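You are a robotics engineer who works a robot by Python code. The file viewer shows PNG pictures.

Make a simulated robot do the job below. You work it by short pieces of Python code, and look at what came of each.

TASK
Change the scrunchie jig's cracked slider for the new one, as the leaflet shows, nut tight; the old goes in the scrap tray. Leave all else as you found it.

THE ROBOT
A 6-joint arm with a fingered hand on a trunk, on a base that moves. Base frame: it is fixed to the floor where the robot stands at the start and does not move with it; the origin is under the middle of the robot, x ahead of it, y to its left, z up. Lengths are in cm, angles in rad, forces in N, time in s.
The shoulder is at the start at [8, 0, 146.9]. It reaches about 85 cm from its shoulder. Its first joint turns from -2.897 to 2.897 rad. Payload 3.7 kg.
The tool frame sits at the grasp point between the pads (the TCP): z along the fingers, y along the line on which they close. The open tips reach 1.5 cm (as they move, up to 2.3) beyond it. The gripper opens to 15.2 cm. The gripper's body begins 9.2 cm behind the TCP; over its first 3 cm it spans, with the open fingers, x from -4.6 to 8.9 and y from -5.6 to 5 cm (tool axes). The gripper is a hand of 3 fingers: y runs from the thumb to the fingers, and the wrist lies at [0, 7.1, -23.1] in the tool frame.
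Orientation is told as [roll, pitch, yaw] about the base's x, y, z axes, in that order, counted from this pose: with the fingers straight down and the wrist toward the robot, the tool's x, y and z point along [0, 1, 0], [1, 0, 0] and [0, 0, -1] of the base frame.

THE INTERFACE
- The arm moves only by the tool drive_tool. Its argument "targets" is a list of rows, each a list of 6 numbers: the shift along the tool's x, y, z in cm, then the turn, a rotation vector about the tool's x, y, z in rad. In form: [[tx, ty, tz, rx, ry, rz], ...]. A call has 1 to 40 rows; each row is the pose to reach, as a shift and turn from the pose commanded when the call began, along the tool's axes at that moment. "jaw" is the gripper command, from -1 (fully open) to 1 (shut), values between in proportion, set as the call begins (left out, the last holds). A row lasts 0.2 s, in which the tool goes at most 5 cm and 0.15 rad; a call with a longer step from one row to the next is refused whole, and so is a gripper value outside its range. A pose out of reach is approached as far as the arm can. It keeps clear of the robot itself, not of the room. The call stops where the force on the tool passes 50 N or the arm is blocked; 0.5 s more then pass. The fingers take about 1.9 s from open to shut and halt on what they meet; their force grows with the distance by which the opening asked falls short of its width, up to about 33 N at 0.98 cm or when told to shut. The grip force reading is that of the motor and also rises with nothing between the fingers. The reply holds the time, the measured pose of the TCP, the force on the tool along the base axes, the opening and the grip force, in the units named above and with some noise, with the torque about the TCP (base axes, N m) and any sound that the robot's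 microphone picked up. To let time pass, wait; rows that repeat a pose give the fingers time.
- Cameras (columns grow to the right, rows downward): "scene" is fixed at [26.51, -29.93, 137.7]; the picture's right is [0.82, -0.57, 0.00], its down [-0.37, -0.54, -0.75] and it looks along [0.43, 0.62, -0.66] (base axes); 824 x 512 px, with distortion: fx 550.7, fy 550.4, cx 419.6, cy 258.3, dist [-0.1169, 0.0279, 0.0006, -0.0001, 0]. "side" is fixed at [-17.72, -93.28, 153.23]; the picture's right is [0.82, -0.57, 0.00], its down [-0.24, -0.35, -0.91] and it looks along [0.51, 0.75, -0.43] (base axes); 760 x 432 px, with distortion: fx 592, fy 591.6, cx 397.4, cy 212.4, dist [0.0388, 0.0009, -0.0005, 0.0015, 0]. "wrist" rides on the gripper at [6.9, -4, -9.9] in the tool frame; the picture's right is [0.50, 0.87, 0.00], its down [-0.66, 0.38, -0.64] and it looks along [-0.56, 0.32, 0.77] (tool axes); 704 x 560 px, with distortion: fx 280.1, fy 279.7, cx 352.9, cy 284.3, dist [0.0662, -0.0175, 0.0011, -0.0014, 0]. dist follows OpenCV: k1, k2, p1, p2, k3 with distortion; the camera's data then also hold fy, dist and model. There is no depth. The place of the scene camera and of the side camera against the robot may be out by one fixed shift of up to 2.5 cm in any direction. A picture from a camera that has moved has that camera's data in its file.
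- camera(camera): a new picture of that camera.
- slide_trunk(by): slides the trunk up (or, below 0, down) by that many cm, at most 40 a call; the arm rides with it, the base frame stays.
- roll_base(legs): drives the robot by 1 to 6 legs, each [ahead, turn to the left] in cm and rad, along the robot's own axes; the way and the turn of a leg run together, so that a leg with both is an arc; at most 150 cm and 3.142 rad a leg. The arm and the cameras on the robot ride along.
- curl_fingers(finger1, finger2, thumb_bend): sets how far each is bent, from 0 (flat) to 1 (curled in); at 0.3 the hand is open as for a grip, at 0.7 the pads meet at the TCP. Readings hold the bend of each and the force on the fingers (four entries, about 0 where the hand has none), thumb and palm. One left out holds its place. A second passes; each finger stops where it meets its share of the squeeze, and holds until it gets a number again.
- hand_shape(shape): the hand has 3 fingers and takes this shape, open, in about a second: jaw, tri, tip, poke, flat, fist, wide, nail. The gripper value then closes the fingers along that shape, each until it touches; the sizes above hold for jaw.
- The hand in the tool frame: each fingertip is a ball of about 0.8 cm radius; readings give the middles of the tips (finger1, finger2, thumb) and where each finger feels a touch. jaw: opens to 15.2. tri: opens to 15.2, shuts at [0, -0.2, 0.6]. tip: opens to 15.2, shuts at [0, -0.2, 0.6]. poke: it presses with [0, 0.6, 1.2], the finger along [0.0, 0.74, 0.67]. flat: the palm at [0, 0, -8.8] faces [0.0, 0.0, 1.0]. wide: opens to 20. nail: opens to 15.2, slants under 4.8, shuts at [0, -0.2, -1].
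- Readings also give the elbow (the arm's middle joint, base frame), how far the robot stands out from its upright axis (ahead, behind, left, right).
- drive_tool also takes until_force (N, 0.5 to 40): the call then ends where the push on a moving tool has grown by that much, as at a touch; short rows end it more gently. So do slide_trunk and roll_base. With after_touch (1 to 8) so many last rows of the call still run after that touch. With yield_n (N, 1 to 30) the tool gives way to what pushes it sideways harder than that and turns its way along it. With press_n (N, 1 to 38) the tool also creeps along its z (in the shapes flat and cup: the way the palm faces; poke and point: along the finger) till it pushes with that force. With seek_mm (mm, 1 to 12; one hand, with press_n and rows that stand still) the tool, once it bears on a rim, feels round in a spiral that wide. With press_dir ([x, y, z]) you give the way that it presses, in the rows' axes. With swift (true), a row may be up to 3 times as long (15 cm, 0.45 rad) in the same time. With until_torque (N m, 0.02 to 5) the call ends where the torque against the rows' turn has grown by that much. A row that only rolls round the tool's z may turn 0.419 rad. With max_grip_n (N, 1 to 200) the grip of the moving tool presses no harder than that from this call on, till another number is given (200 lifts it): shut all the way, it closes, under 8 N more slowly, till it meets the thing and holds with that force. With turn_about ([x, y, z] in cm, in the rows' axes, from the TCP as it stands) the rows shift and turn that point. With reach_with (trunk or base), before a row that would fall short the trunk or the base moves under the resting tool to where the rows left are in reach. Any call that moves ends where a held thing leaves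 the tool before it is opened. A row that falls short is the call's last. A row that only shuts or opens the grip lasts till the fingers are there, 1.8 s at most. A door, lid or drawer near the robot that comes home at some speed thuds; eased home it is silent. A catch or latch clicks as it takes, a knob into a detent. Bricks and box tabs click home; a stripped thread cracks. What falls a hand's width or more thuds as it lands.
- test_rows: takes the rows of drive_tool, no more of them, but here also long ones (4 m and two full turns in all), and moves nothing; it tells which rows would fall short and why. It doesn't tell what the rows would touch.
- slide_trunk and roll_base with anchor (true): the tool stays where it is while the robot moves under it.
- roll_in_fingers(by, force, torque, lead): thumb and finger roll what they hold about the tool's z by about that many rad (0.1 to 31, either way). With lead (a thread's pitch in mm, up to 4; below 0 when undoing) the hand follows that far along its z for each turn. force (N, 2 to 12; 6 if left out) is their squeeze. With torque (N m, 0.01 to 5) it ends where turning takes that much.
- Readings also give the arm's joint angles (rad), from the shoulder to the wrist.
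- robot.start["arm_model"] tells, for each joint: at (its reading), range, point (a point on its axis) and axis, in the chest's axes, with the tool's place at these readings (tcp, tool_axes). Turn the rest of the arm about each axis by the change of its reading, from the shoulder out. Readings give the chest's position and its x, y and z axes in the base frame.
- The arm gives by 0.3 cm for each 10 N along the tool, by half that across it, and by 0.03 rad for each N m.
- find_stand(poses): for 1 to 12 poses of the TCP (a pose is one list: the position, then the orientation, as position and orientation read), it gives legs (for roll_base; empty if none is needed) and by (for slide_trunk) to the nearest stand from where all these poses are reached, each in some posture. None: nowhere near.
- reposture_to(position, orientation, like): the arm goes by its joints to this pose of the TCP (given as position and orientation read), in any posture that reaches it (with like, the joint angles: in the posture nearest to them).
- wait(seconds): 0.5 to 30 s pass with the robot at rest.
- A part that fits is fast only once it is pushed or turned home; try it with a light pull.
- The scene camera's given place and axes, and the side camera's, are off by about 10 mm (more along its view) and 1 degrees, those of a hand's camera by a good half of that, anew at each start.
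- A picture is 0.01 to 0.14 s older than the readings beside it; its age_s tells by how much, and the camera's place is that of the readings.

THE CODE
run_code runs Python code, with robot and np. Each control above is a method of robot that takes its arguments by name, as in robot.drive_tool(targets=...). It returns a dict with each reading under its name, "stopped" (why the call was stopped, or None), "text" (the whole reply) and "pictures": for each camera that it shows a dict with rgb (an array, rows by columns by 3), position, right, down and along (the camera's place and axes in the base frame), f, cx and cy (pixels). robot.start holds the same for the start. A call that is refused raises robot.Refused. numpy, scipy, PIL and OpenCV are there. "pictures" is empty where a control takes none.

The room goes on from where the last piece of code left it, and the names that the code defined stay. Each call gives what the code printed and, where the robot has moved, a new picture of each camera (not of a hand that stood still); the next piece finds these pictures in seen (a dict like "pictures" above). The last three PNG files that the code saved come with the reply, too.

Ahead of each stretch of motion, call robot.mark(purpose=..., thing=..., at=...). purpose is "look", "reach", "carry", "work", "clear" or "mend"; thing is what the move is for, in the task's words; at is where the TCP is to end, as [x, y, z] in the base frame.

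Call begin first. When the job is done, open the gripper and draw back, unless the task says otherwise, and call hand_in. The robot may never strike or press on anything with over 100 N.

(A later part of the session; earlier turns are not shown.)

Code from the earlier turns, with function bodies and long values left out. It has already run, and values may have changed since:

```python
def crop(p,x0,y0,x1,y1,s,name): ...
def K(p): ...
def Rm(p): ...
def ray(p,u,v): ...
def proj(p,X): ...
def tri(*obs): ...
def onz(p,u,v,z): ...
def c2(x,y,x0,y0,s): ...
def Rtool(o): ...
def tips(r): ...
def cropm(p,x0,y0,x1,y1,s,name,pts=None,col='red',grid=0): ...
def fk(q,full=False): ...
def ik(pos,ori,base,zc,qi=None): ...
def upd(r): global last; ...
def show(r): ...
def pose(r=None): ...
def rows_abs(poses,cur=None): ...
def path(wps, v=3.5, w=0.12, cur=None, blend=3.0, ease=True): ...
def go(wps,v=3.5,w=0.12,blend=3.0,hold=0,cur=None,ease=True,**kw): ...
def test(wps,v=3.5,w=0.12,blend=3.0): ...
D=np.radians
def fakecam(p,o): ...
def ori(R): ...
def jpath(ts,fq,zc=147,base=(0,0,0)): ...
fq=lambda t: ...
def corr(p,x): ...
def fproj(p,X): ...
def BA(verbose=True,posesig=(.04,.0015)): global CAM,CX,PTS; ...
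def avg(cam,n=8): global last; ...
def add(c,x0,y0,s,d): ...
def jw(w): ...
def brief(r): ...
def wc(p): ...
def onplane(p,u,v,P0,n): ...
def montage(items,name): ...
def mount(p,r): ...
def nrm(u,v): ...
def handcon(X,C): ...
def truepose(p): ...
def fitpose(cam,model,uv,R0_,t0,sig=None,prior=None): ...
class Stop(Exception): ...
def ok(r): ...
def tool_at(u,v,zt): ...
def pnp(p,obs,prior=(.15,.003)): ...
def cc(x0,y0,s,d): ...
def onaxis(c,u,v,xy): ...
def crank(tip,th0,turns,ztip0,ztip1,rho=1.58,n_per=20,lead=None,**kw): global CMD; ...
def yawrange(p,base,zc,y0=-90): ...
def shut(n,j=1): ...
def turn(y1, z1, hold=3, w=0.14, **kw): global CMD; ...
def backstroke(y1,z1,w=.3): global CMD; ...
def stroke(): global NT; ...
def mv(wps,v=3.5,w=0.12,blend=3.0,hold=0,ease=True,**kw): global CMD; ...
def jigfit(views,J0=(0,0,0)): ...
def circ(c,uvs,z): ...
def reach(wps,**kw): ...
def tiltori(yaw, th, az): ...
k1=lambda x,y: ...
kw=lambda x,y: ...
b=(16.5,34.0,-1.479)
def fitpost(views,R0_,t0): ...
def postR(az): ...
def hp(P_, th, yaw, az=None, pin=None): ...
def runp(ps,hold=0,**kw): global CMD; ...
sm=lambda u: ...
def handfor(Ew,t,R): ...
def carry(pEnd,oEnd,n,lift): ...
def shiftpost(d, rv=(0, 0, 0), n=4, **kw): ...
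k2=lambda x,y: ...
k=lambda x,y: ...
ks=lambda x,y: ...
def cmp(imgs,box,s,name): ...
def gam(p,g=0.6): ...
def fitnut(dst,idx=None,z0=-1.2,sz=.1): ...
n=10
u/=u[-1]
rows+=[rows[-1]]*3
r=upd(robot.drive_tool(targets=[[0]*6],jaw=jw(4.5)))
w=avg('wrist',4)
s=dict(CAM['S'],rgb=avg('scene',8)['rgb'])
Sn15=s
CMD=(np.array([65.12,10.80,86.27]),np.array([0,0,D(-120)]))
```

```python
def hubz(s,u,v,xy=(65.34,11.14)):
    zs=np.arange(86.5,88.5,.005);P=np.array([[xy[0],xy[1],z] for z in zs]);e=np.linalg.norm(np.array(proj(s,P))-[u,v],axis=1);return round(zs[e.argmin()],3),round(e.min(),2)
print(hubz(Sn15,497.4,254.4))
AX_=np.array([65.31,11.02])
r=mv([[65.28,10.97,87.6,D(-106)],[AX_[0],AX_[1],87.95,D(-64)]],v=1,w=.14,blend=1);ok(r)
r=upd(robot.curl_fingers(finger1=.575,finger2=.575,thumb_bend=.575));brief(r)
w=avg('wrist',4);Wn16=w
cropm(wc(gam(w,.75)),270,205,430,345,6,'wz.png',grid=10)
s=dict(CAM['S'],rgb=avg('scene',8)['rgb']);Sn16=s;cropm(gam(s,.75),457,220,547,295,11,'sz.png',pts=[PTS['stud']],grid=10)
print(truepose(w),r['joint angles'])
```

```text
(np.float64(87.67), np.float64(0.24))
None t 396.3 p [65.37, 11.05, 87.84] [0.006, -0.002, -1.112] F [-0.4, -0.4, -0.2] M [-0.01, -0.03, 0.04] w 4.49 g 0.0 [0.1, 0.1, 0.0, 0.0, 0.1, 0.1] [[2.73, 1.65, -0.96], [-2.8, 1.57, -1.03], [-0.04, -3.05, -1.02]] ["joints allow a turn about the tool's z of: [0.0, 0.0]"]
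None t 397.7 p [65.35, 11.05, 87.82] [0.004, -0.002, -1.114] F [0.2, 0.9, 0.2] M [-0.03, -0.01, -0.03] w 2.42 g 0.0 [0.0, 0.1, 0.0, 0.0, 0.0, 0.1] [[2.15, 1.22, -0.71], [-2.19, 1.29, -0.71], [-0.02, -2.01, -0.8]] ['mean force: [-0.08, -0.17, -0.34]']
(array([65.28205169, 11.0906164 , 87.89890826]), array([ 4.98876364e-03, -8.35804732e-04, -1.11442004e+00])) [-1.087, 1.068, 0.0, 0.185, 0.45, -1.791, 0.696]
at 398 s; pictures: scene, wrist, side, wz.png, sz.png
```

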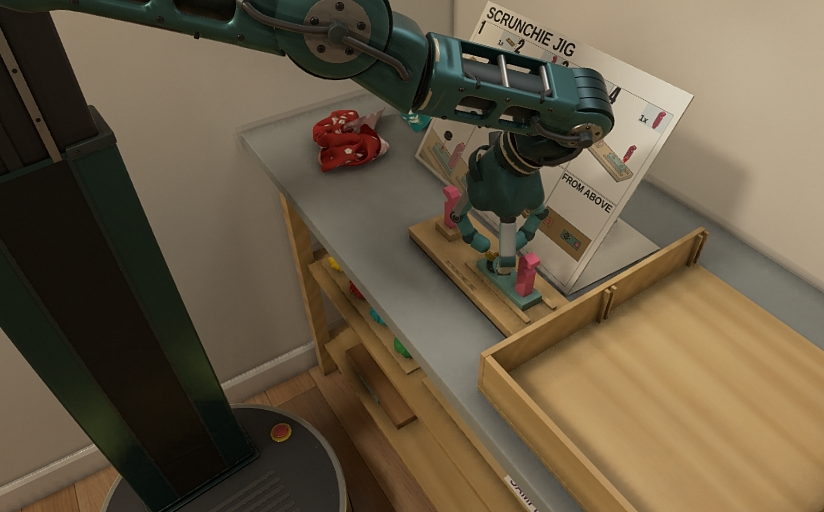

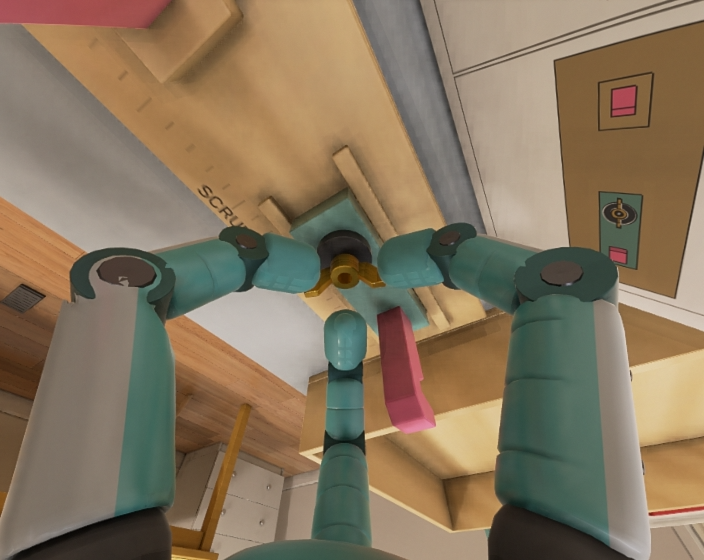

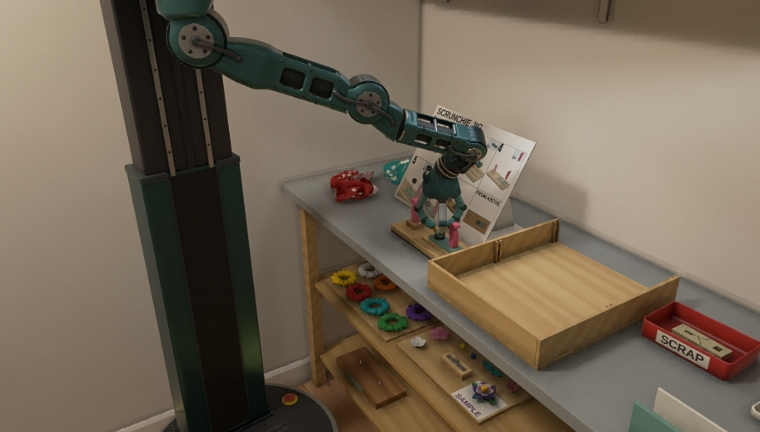

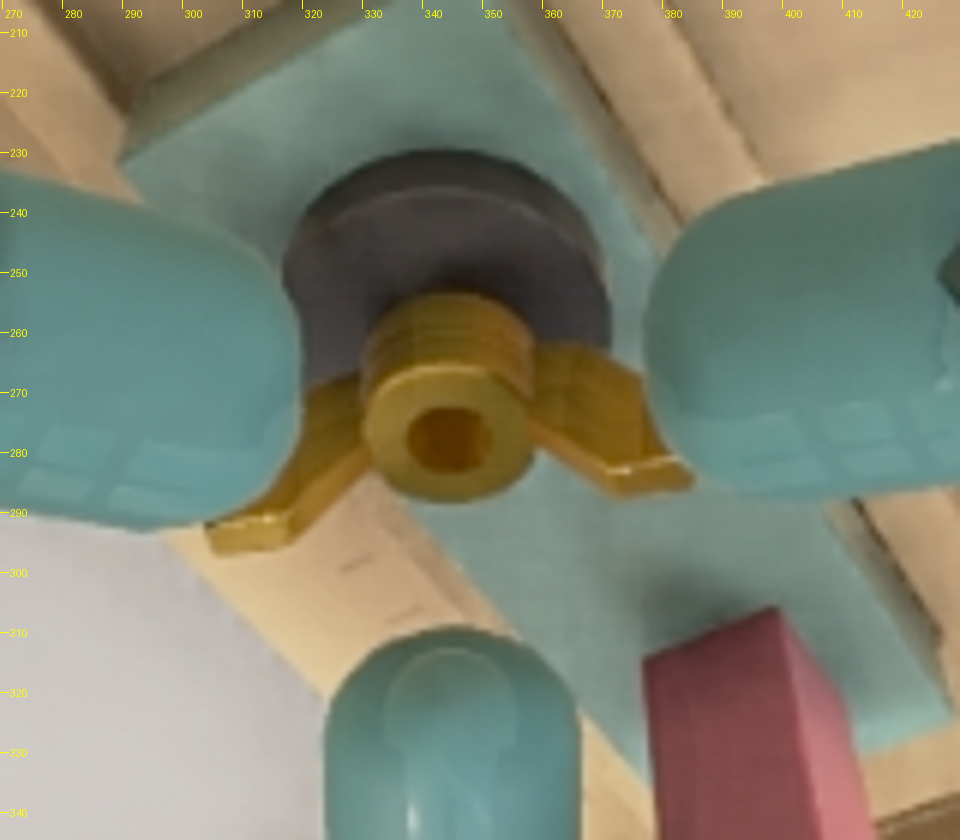

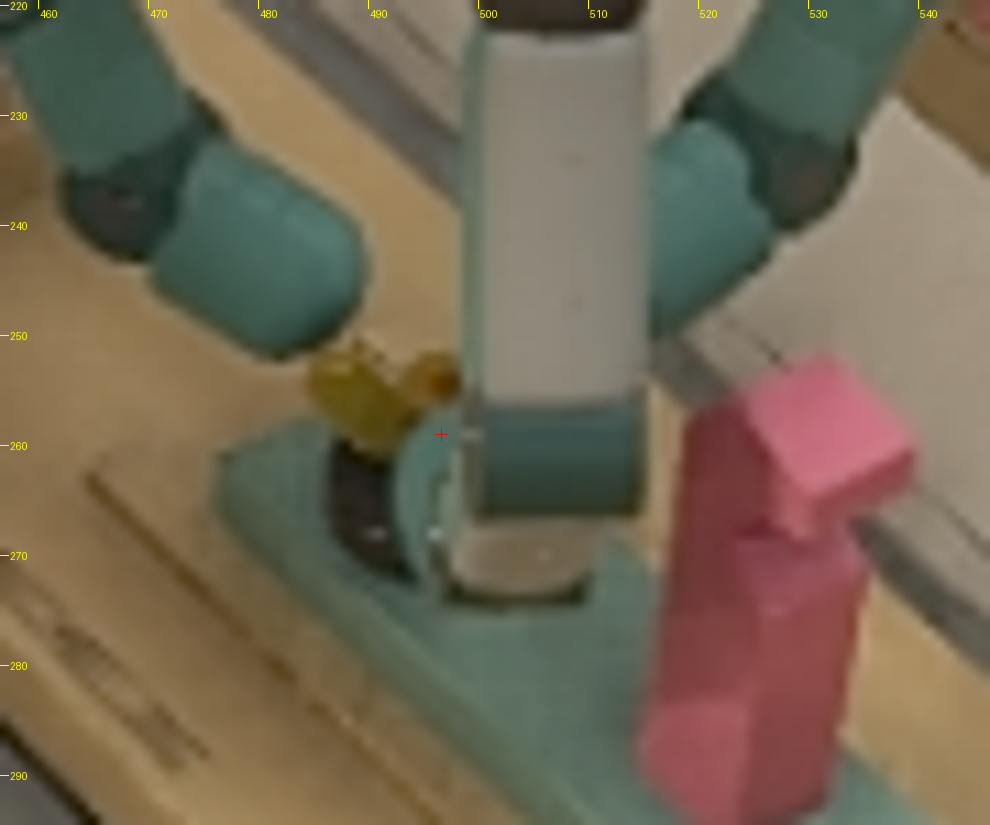

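```python
print(tool_at(344.6,277.7,0.21))
r=upd(robot.slide_trunk(by=-1.45,until_force=3));brief(r);print(r['chest position'])
CMD=(CMD[0]+[0,0,-1.45],CMD[1])
w=avg('wrist',3);cropm(wc(gam(w,.75)),270,215,430,355,6,'wz0.png',grid=10)
if r['stopped'] is None:
    r=shut(5);brief(r)
    w=avg('wrist',4);Wn17=w
    cropm(wc(gam(w,.75)),270,215,430,355,6,'wz.png',grid=10)
    print(truepose(w),r['joint angles'])
```

```text
[ 0.12801487 -0.07232356  0.21      ]
None t 399.4 p [65.19, 11.16, 86.55] [0.006, -0.002, -1.114] F [0.0, 0.1, 0.0] M [-0.02, 0.02, 0.03] w 2.33 g 0.1 [0.1, 0.0, 0.0, 0.0, 0.1, 0.1] [[1.9, 1.15, -0.17], [-1.86, 1.06, -0.28], [0.09, -2.24, -0.56]] []
[16.46, 33.93, 134.38]
None t 400.4 p [65.31, 11.07, 86.48] [0.003, -0.007, -1.115] F [3.1, -3.2, -0.1] M [-0.07, 0.01, 0.04] w 0.76 g 5.7 [13.4, 10.1, 0.1, 0.1, 4.0, 0.0] [[1.43, 0.8, -0.54], [-1.45, 0.77, -0.46], [0.02, -1.44, -1.05]] ['mean force: [1.29, -1.71, 0.29]', 'touch: [[1.1, 0.58, 0.02], [-1.29, 0.25, 0.28], [0.02, -0.93, -1.05]]', "joints allow a turn about the tool's z of: [0.0, 0.0]"]
(array([65.324895  , 11.02511789, 86.5451896 ]), array([ 0.00376435, -0.00711176, -1.11347849])) [-1.086, 1.068, 0.0, 0.187, 0.447, -1.787, 0.695]
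at 401 s; pictures: scene, wrist, side, wz0.png, wz.png
```

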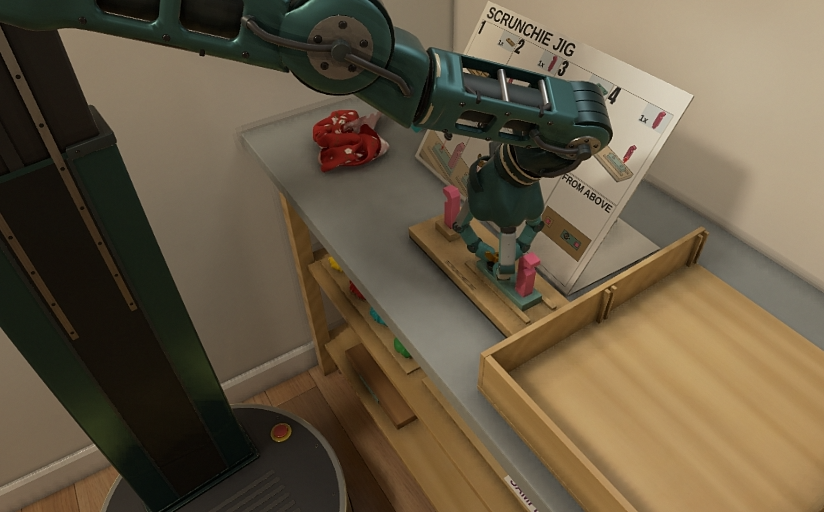

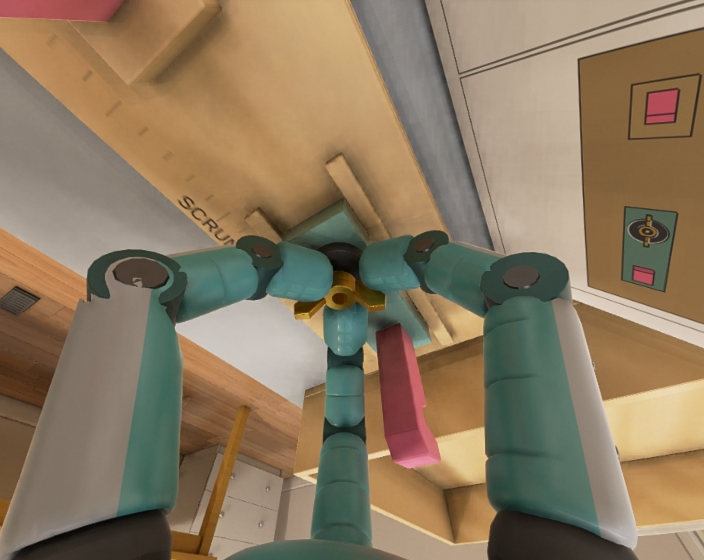

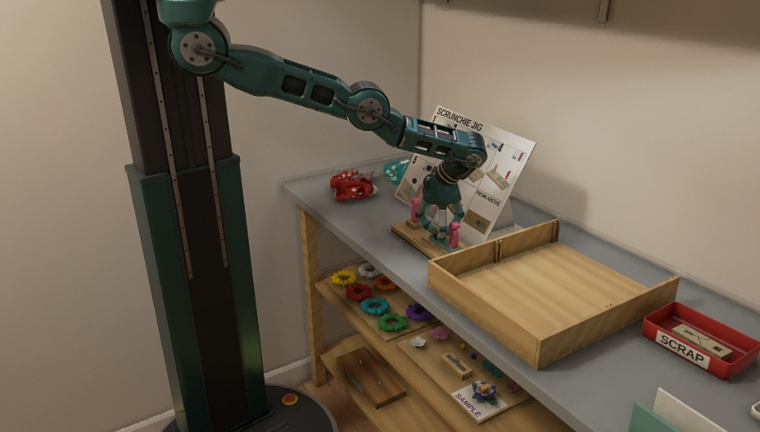

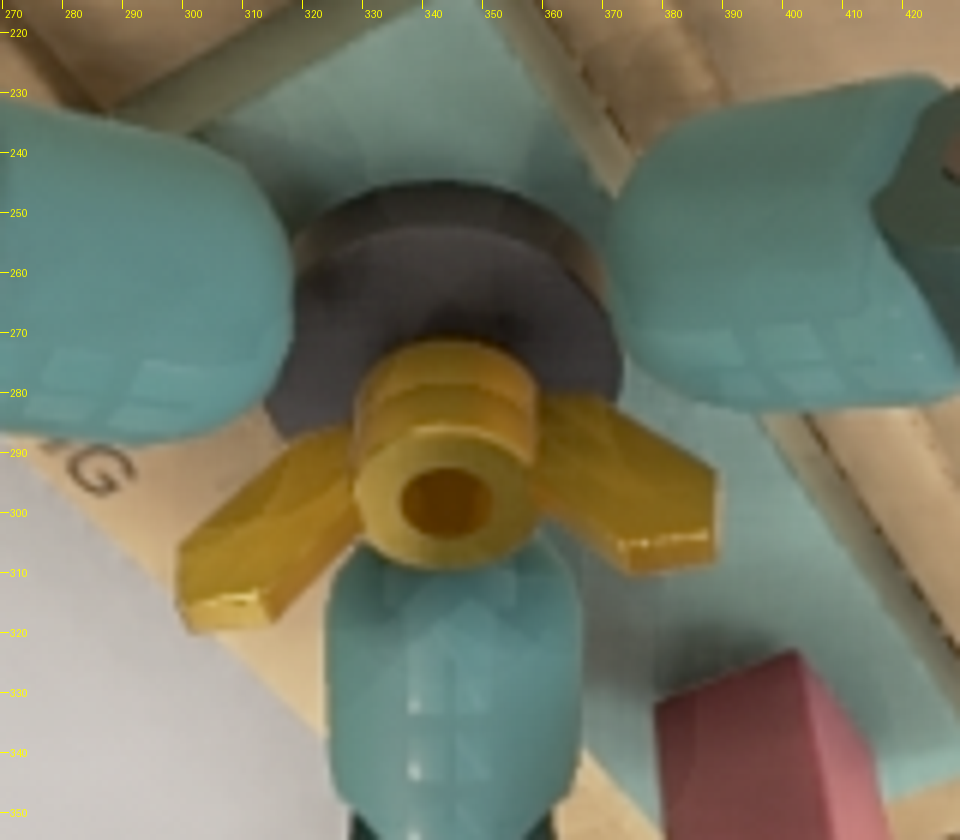

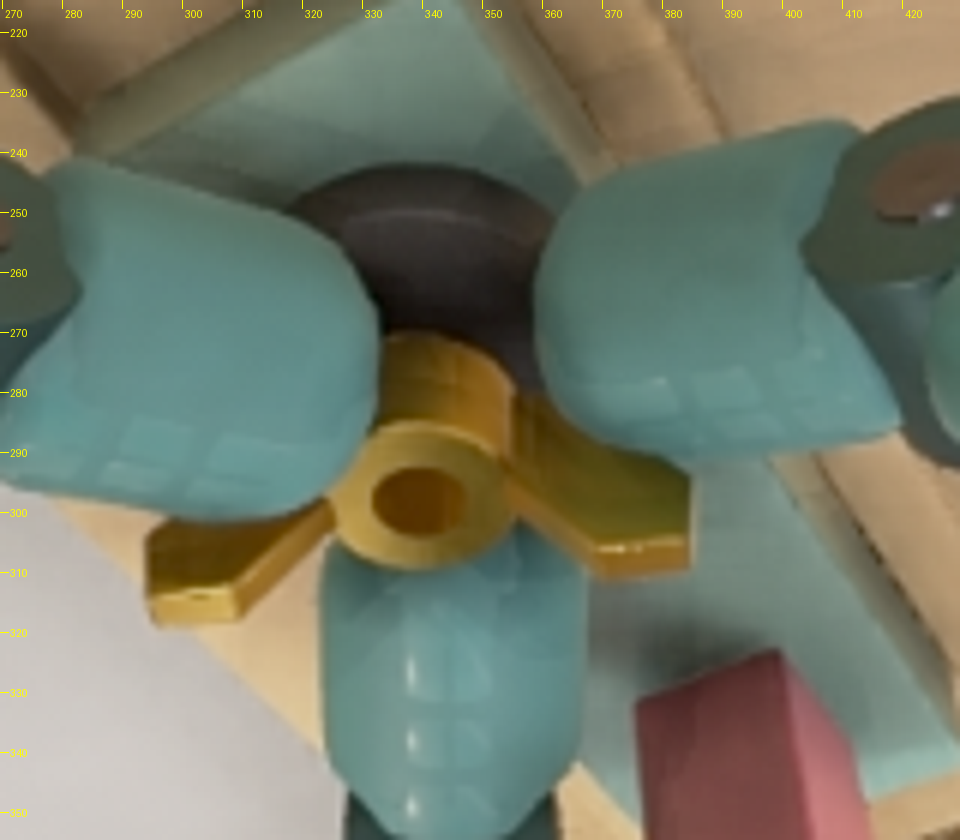

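```python
robot.mark(purpose='mend',thing='wing nut',at=[65.31,11.02,86.5])
r=upd(robot.drive_tool(targets=[[0]*6]*5,jaw=jw(3.0)));brief(r)
T=np.array(r['fingertips'])
if T[:,2].max()<-0.8:
    r=upd(robot.drive_tool(targets=[[0]*6]*8,jaw=1,max_grip_n=5));brief(r)
w=avg('wrist',4);Wn18=w
cropm(wc(gam(w,.75)),270,215,430,355,6,'wz.png',grid=10)
```

```text
None t 403.2 p [65.35, 10.99, 86.43] [0.003, -0.007, -1.115] F [-0.1, 0.5, 0.5] M [0.04, -0.05, 0.01] w 3.09 g 0.2 [0.0, 0.0, 0.0, 0.0, 0.1, 0.0] [[2.1, 1.21, -0.95], [-2.06, 1.16, -1.08], [-0.02, -2.33, -1.05]] ['mean force: [0.4, -0.17, -0.24]', "joints allow a turn about the tool's z of: [0.0, 0.0]"]
None t 405.6 p [65.34, 11.01, 86.39] [0.001, -0.007, -1.113] F [0.7, 0.6, -0.4] M [-0.04, 0.02, 0.02] w 1.58 g 4.9 [3.0, 3.4, 0.0, 0.1, 2.4, 0.0] [[1.71, 0.95, -1.01], [-1.15, 0.68, -1.04], [0.01, -1.43, -0.99]] ['mean force: [0.26, 0.38, 0.04]', 'touch: [[1.12, 1.13, -1.24], [-0.62, 0.39, -0.97], [-0.05, -0.81, -0.99]]', "joints allow a turn about the tool's z of: [0.0, 0.0]"]
at 406 s; pictures: scene, wrist, side, wz.png
```

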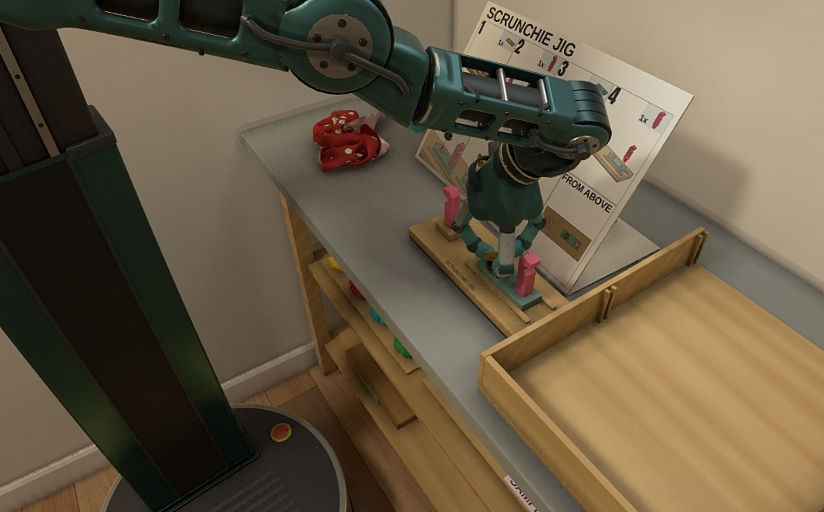

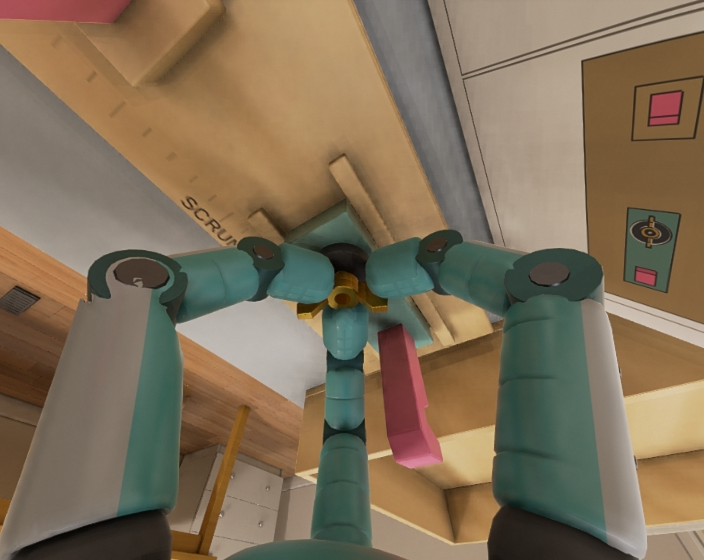

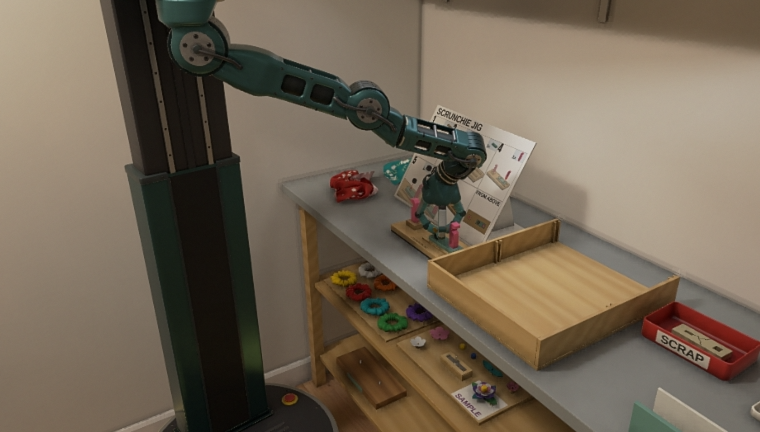

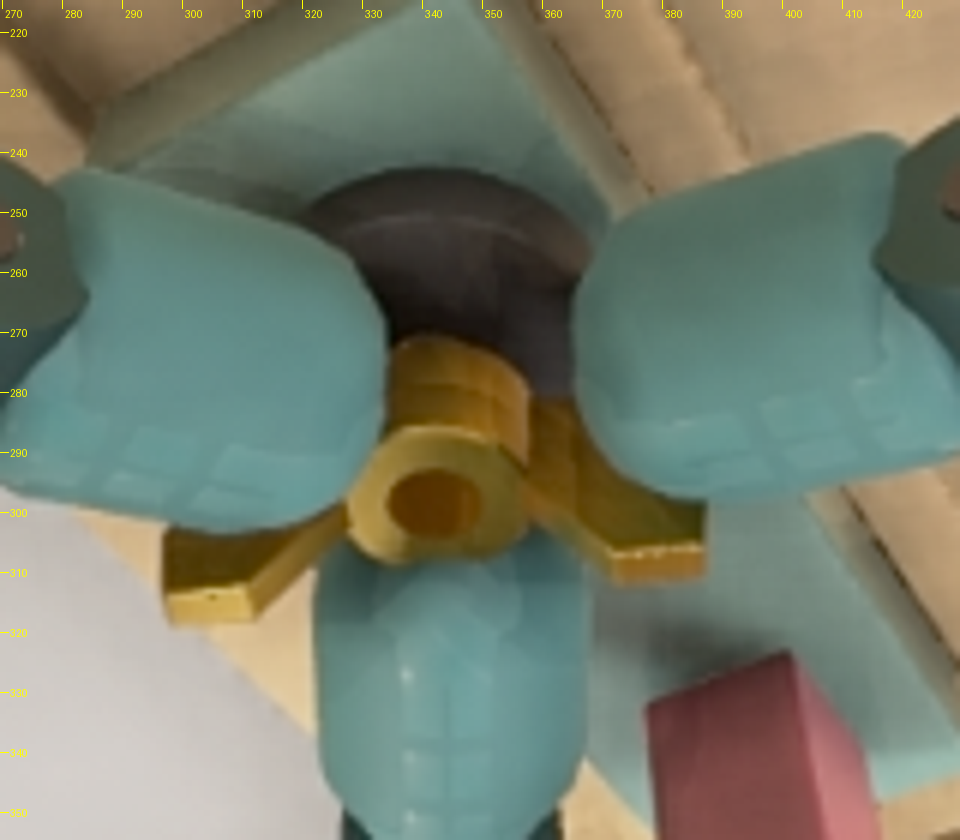

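```python
print(tool_at(342,298.5,-1.25))
robot.mark(purpose='work',thing='wing nut',at=[65.25,10.95,86.5])
n=9;u=np.r_[.6,np.ones(n-2),.5].cumsum();u/=u[-1]
rows=[[0,0,0,0,0,float(D(56)*a)] for a in u];rows+=[rows[-1]]*3
r=upd(robot.drive_tool(targets=rows,turn_about=[0.08,-0.12,0],until_torque=0.2));brief(r)
w=avg('wrist',3);Wn19=w
cropm(wc(gam(w,.75)),270,215,430,355,6,'wz0.png',grid=10)
if r['stopped'] is None and 'out of reach' not in r['text']:
    r=upd(robot.drive_tool(targets=[[0,0,-.07,0,0,0]]+[[0,0,-.14,0,0,0]]*5));brief(r)
    w=avg('wrist',3);Wn20=w
    cropm(wc(gam(w,.75)),270,215,430,355,6,'wz.png',grid=10)
    s=dict(CAM['S'],rgb=avg('scene',8)['rgb']);Sn20=s;cropm(gam(s,.75),457,220,547,295,11,'sz.png',pts=[PTS['stud']],grid=10)
```

```text
[ 0.16608344 -0.18317684 -1.25      ]
None t 408.1 p [65.32, 11.22, 86.39] [-0.004, 0.005, -2.095] F [2.4, -1.4, -0.3] M [0.04, 0.06, 0.03] w 1.33 g 5.3 [4.1, 4.3, 0.0, 0.0, 2.9, 0.1] [[1.59, 0.91, -1.04], [-1.18, 0.78, -1.09], [0.01, -1.29, -0.97]] ['mean force: [2.66, -1.96, 0.07]', 'touch: [[1.18, 1.28, -1.05], [-0.46, 0.44, -0.91], [-0.37, -0.95, -0.97]]', "joints allow a turn about the tool's z of: [1.222, -0.873]"]
None t 409.4 p [65.3, 11.21, 86.42] [-0.004, 0.004, -2.095] F [3.1, -0.7, 0.1] M [-0.01, 0.06, 0.05] w 1.33 g 4.7 [4.5, 4.2, 0.0, 0.0, 3.1, 0.0] [[1.59, 0.91, -1.04], [-1.14, 0.66, -0.94], [0.01, -1.29, -0.97]] ['mean force: [3.54, -1.07, -0.41]', 'touch: [[1.11, 1.27, -0.99], [-0.63, 0.5, -0.94], [-0.52, -0.88, -0.96]]', "joints allow a turn about the tool's z of: [1.222, -1.047]"]
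at 409 s; pictures: scene, wrist, side, wz0.png, wz.png, sz.png
```

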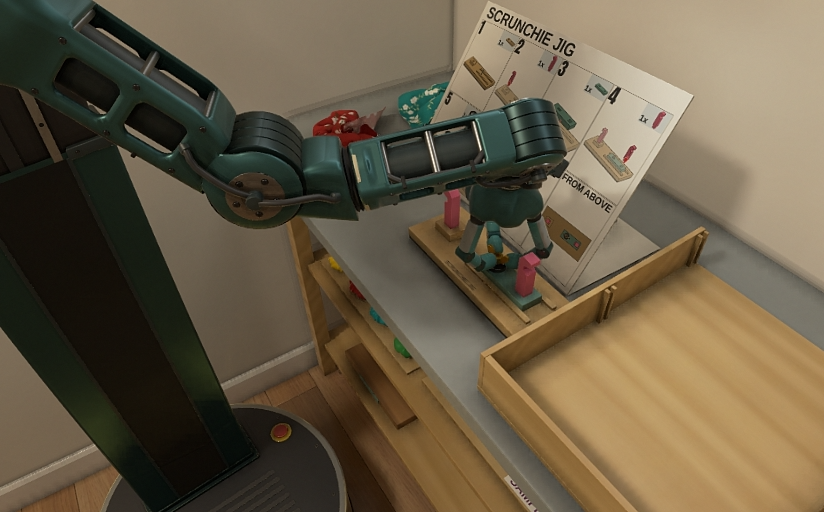

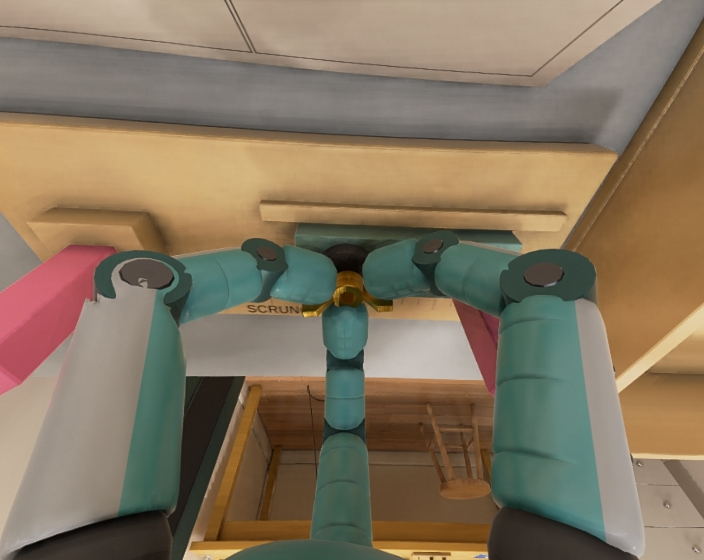

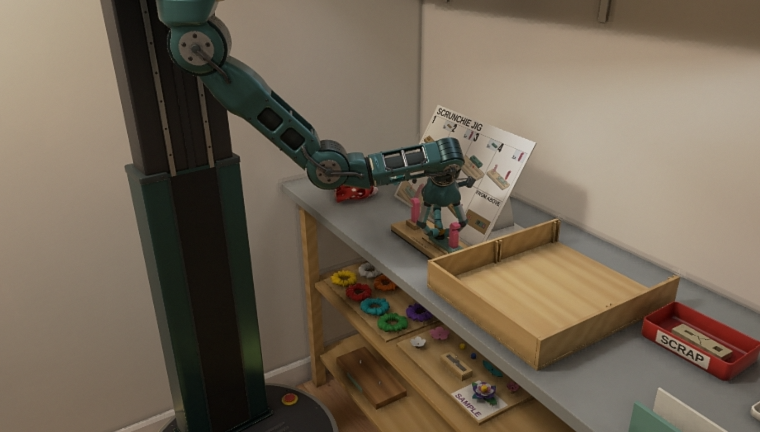

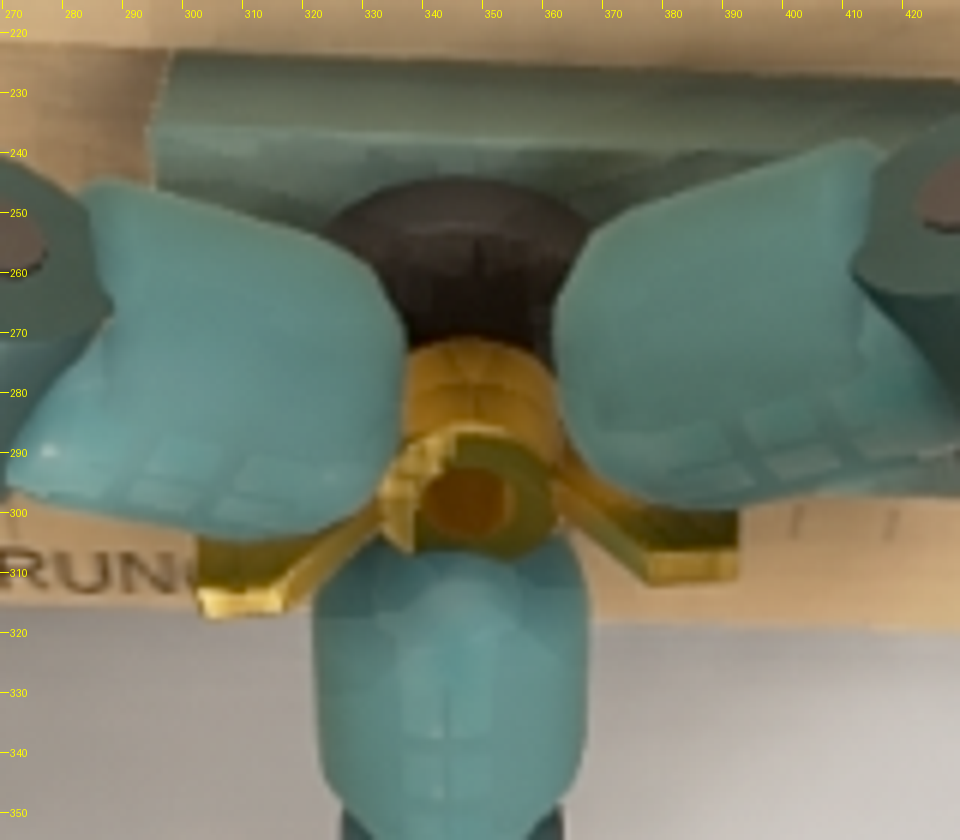

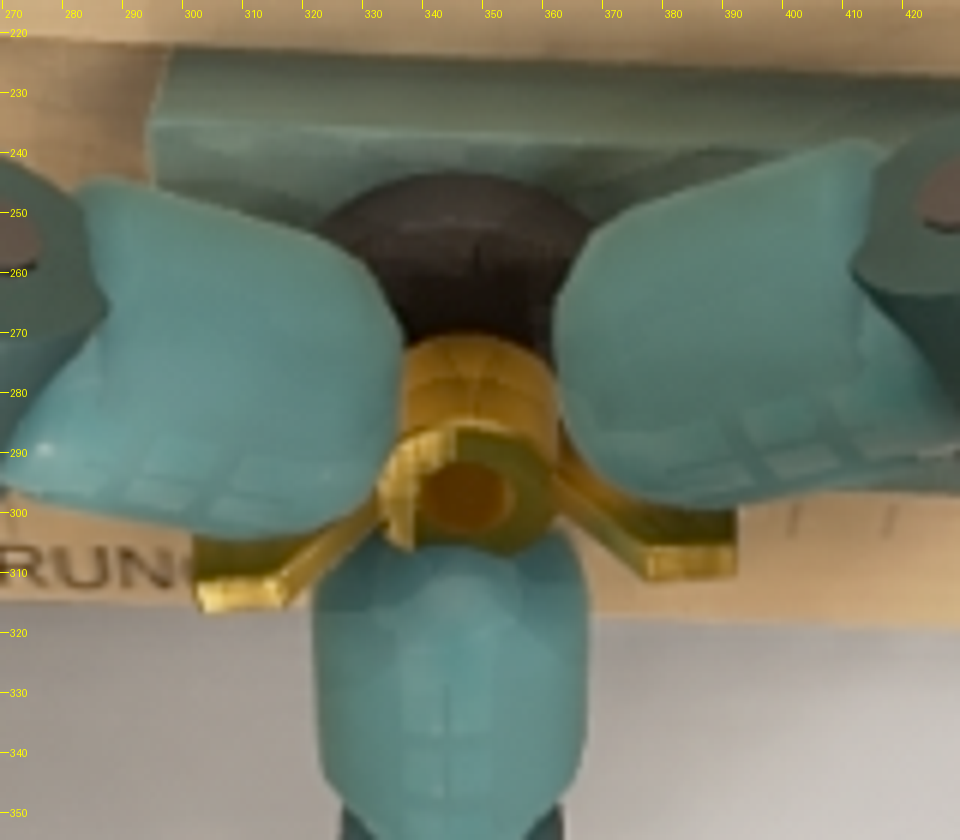

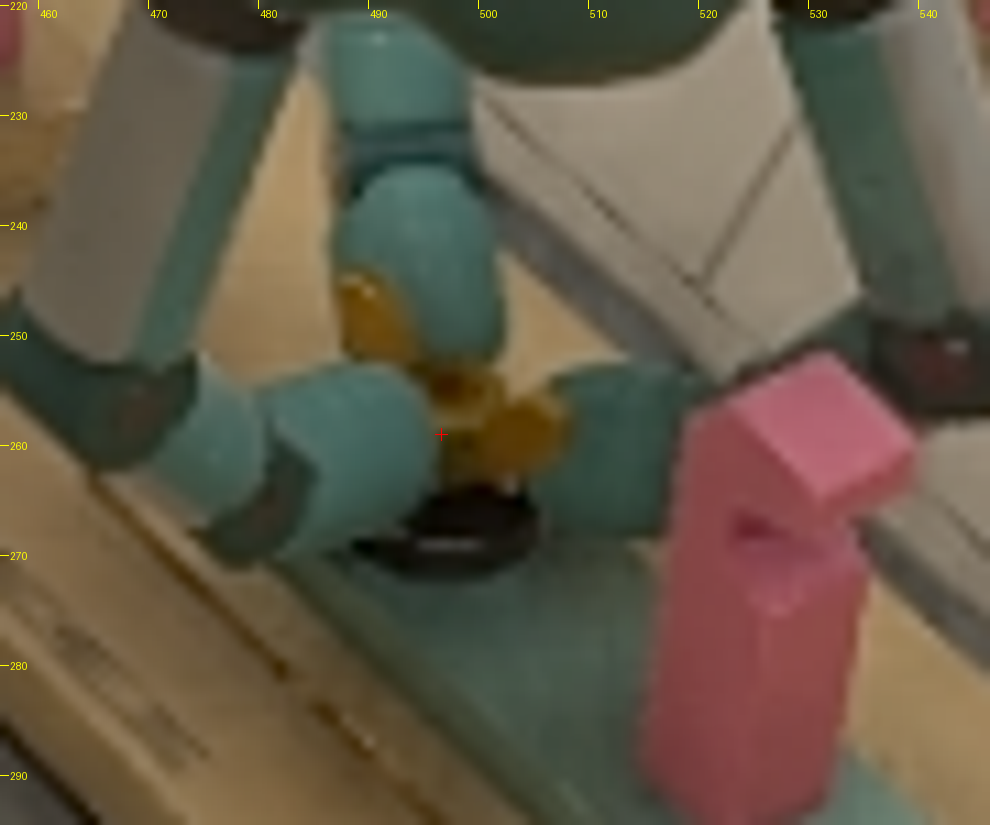

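```python
import linecache
q=tool_at(347.4,296.8,-1.17);print(q)
CMD=(np.array([65.20,11.10,86.5+.14]),np.array([0,0,D(-120)]))
print('axis',CMD[0][:2]+[.05,-.02]+(Rtool(CMD[1])@q)[:2], 'true',truepose(Wn20))
def clear_post(tcp,yaw,rs):
    best=9
    for az,rt in zip((60,-60,180),rs):
        a=D(yaw+az);e=np.array([np.cos(a),np.sin(a),0])
        for t in np.linspace(0,1,12):
            P=np.array(tcp)+e*(rt+3.3*t)+[0,0,-.6+4.9*t];R_=.82+.38*t
            d=np.maximum(np.abs(P-[65.08,5.45,88.65])-[.78,.8,3.15],0)
            best=min(best,np.linalg.norm(d)-R_)
    return best
for zc in (134.38,135.4):
  for yaw in (-90,-95,-100):
    for rt in (1.7,2.7):
        qs=[];cl=[];qq=None
        for z in (88.85,88.35):
          for th in np.arange(0,360,30):
            tip=np.array([65.31+1.7*np.cos(D(th)),11.05+1.7*np.sin(D(th)),z])
            t=tip-rt*np.array([np.cos(D(yaw+180)),np.sin(D(yaw+180)),0])
            qq,e=ik(t,[0,0,D(yaw)],b,zc,qq);qs.append([qq[3],qq[5],e]);cl.append(clear_post(t,yaw,(4.85,4.85,rt)))
        qs=np.array(qs);print(zc,yaw,rt,'elbow min',qs[:,0].min().round(2),'wrist min',qs[:,1].min().round(2),'err',qs[:,2].max().round(3),'post',round(min(cl),2))
```

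```text
[ 0.29304834 -0.00355352 -1.17      ]
axis [65.50556406 10.93655327] true (array([65.14121255, 11.24492544, 86.44926664]), array([-0.00232502,  0.00423927, -2.09402814]))
134.38 -90 1.7 elbow min 0.57 wrist min -1.98 err 0.0 post 0.82
134.38 -90 2.7 elbow min 0.46 wrist min -1.98 err 0.0 post 0.67
134.38 -95 1.7 elbow min 0.68 wrist min -1.95 err 0.0 post 0.79
134.38 -95 2.7 elbow min 0.62 wrist min -1.95 err 0.0 post 0.67
134.38 -100 1.7 elbow min 0.77 wrist min -1.92 err 0.0 post 0.35
134.38 -100 2.7 elbow min 0.73 wrist min -1.92 err 0.0 post 0.18
135.4 -90 1.7 elbow min 0.47 wrist min -1.95 err 0.0 post 0.82
135.4 -90 2.7 elbow min 0.24 wrist min -1.94 err 0.0 post 0.67
135.4 -95 1.7 elbow min 0.61 wrist min -1.92 err 0.0 post 0.79
135.4 -95 2.7 elbow min 0.54 wrist min -1.92 err 0.0 post 0.67
135.4 -100 1.7 elbow min 0.72 wrist min -1.89 err 0.0 post 0.35
135.4 -100 2.7 elbow min 0.68 wrist min -1.9 err 0.0 post 0.18
at 409 s; pictures: none, as the robot has not moved
```

```python
AX_=np.array([65.39,11.05]);YC=D(-94)
TIP=np.array([0,-2.3,.57]);TH0=D(146)
pS=np.array([AX_[0]+1.75*np.cos(TH0),AX_[1]+1.75*np.sin(TH0),88.75])-Rtool([0,0,YC])@TIP;print(pS)
r=upd(robot.drive_tool(targets=[[0]*6],jaw=jw(4.3),max_grip_n=20));ok(r)
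robot.mark(purpose='reach',thing='wing nut',at=[float(v) for v in pS-[0,0,.5]])
r=mv([[65.2,11.05,88.9,D(-112)],[*pS,YC]],v=.9,w=.12,blend=1.0);ok(r)
r=upd(robot.curl_fingers(finger1=.49,finger2=.49,thumb_bend=.62));brief(r)
w=avg('wrist',4);Wc0=w
cropm(wc(gam(w,.75)),220,140,470,360,4.5,'wz.png',grid=10,pts=[[65.36,11.15,87.63]])
s=dict(CAM['S'],rgb=avg('scene',8)['rgb']);Sc0=s;cropm(gam(s,.75),447,215,557,305,9,'sz.png',pts=[PTS['stud']],grid=10)
print(truepose(w),r['joint angles'])
```

```text
[63.77874436  9.73419027 89.32      ]
None t 411.0 p [65.04, 11.18, 86.62] [-0.003, 0.0, -2.092] F [0.2, -0.2, 0.6] M [0.02, -0.01, 0.02] w 4.2 g 0.0 [0.0, 0.0, 0.0, 0.0, 0.0, 0.0] [[2.61, 1.53, -0.94], [-2.59, 1.5, -0.97], [0.09, -2.95, -0.9]] ['mean force: [1.4, 0.13, -0.22]', "joints allow a turn about the tool's z of: [1.222, -1.047]"]
None t 412.9 p [63.65, 9.79, 89.28] [0.006, 0.0, -1.635] F [0.0, -0.8, -0.6] M [0.03, -0.01, -0.04] w 4.22 g 0.1 [0.0, 0.1, 0.1, 0.1, 0.0, 0.0] [[2.61, 1.53, -0.94], [-2.59, 1.5, -0.97], [0.09, -2.95, -0.9]] ["joints allow a turn about the tool's z of: [1.571, 0.0]"]
None t 414.2 p [63.68, 9.83, 89.25] [0.004, 0.0, -1.637] F [1.1, 1.0, 0.1] M [0.02, -0.01, 0.0] w 3.23 g 0.1 [0.0, 0.0, 0.1, 0.1, 0.0, 0.0] [[3.36, 1.97, 0.07], [-3.41, 2.02, 0.22], [-0.02, -1.35, -0.38]] ['mean force: [0.0, -0.15, -0.03]']
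(array([63.64643433,  9.86452574, 89.31934005]), array([ 4.36760580e-03,  1.24014840e-04, -1.63687104e+00])) [-1.012, 0.721, 0.0, 1.03, 0.695, -1.962, 1.372]
at 414 s; pictures: scene, wrist, side, wz.png, sz.png
```

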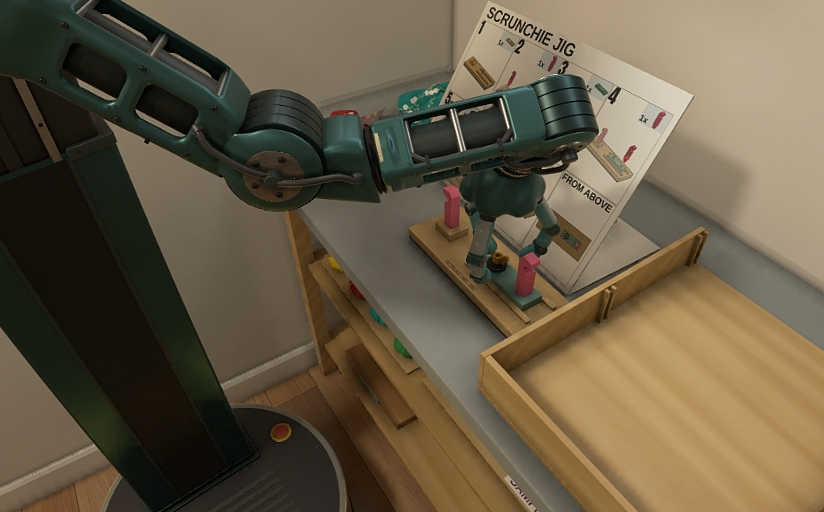

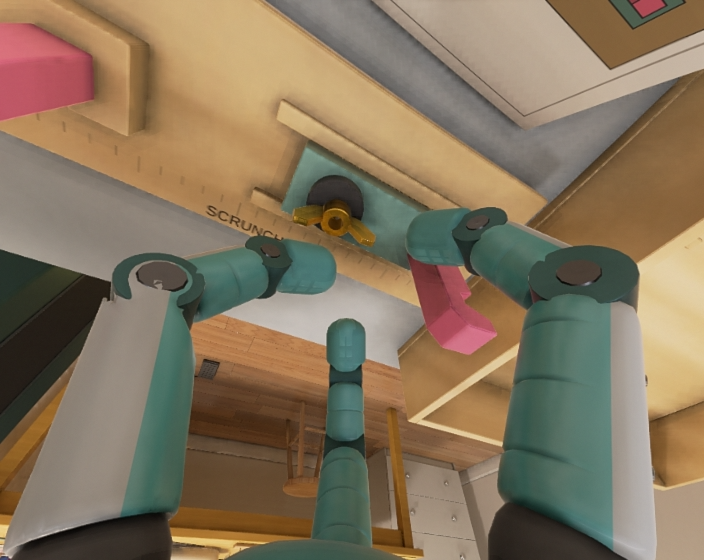

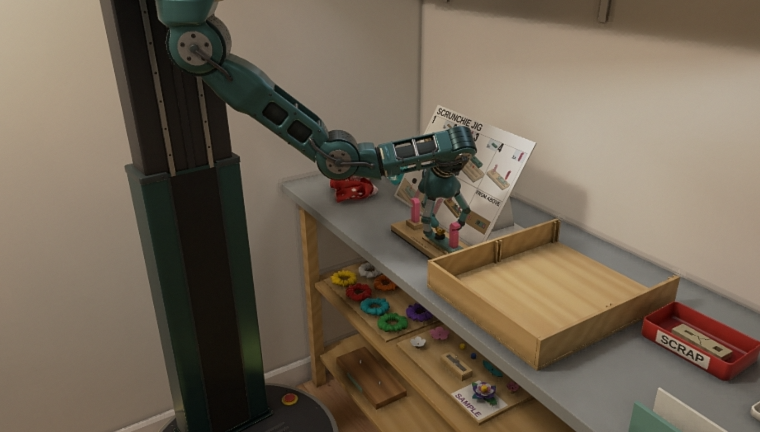

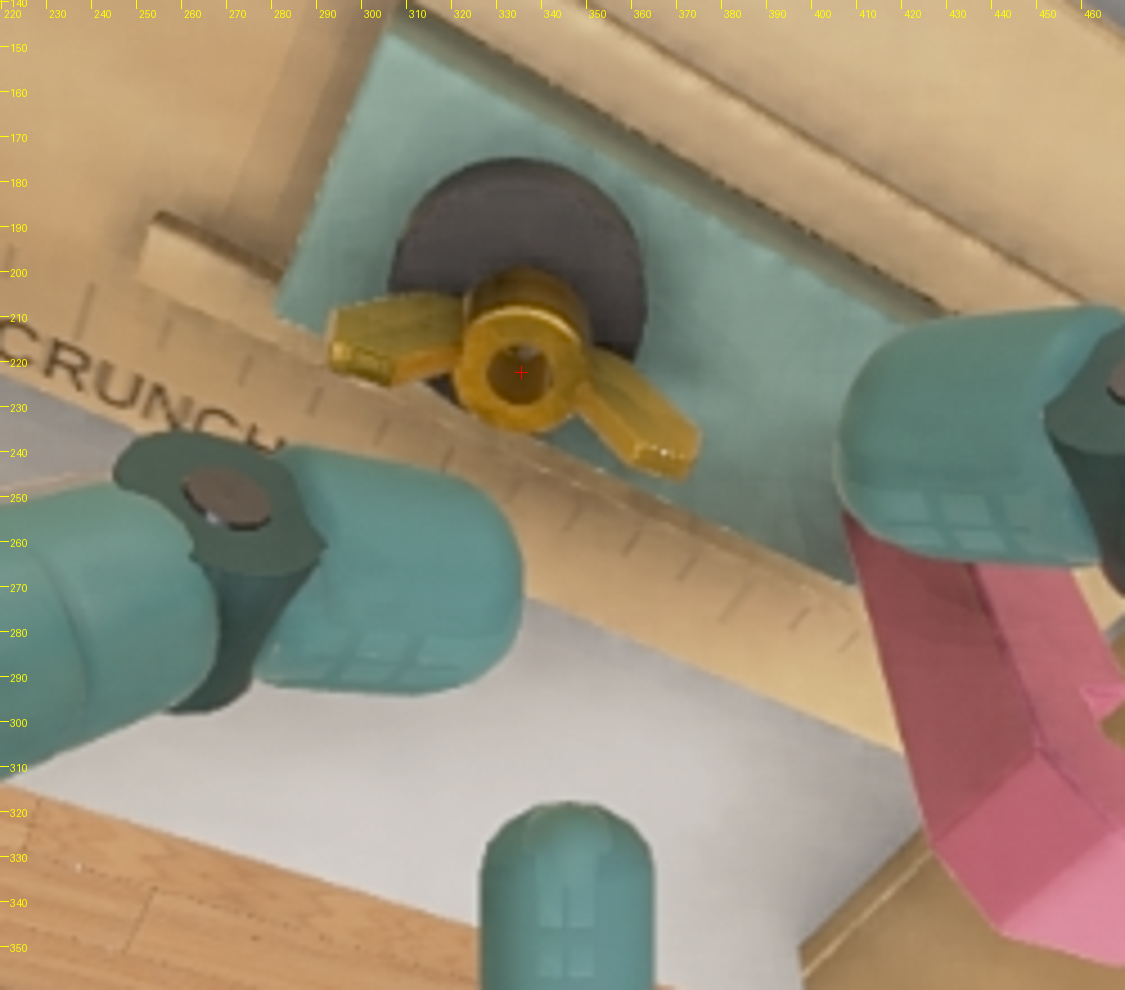

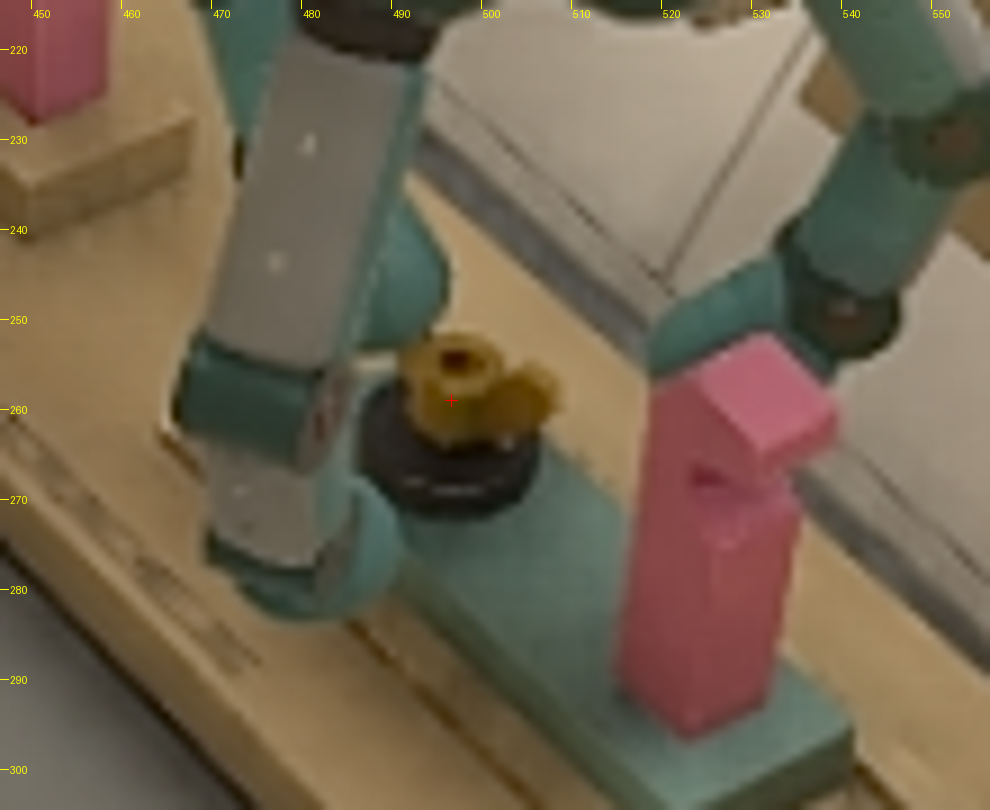

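```python
q=tool_at(335.3,222.3,89.3-87.63);print(q, CMD[0][:2]+(Rtool(CMD[1])@q)[:2])
c=wc(Wc0);w1=onz(c,297,219.5,88.53);w2=onz(c,367,242,88.53);print(w1,w2,np.degrees(np.arctan2(*(w1-w2)[1::-1])))
r=upd(robot.hand_shape(shape='tip'));ok(r)
r=upd(robot.curl_fingers(finger1=.49,finger2=.49,thumb_bend=.62));brief(r)
w=avg('wrist',4);Wc1=w
cropm(wc(gam(w,.75)),220,140,470,360,4.5,'wz.png',grid=10,pts=[[65.36,11.15,87.63]])
```

```text
[ 1.63243249 -1.40953423  1.67      ] [65.50552446 11.02641821]
[65.23 12.75 88.53] [65.56  9.72 88.53] 96.21563589970262
None t 415.1 p [63.68, 9.83, 89.25] [0.004, 0.0, -1.637] F [0.4, 0.5, 0.1] M [0.02, 0.02, 0.0] w 14.42 g 0.1 [0.1, 0.0, 0.0, 0.1, 0.1, 0.1] [[7.18, 4.28, 0.56], [-7.2, 4.23, 0.67], [0.02, -8.32, 0.7]] []
None t 416.5 p [63.68, 9.83, 89.25] [0.004, 0.0, -1.637] F [0.2, 0.2, -0.4] M [0.01, 0.01, 0.04] w 6.11 g 0.0 [0.1, 0.1, 0.0, 0.0, 0.0, 0.0] [[4.91, 2.73, 0.93], [-5.0, 2.89, 0.91], [0.05, -3.12, 0.95]] ['mean force: [-0.1, -0.11, 0.03]']
at 416 s; pictures: scene, wrist, side, wz.png
```

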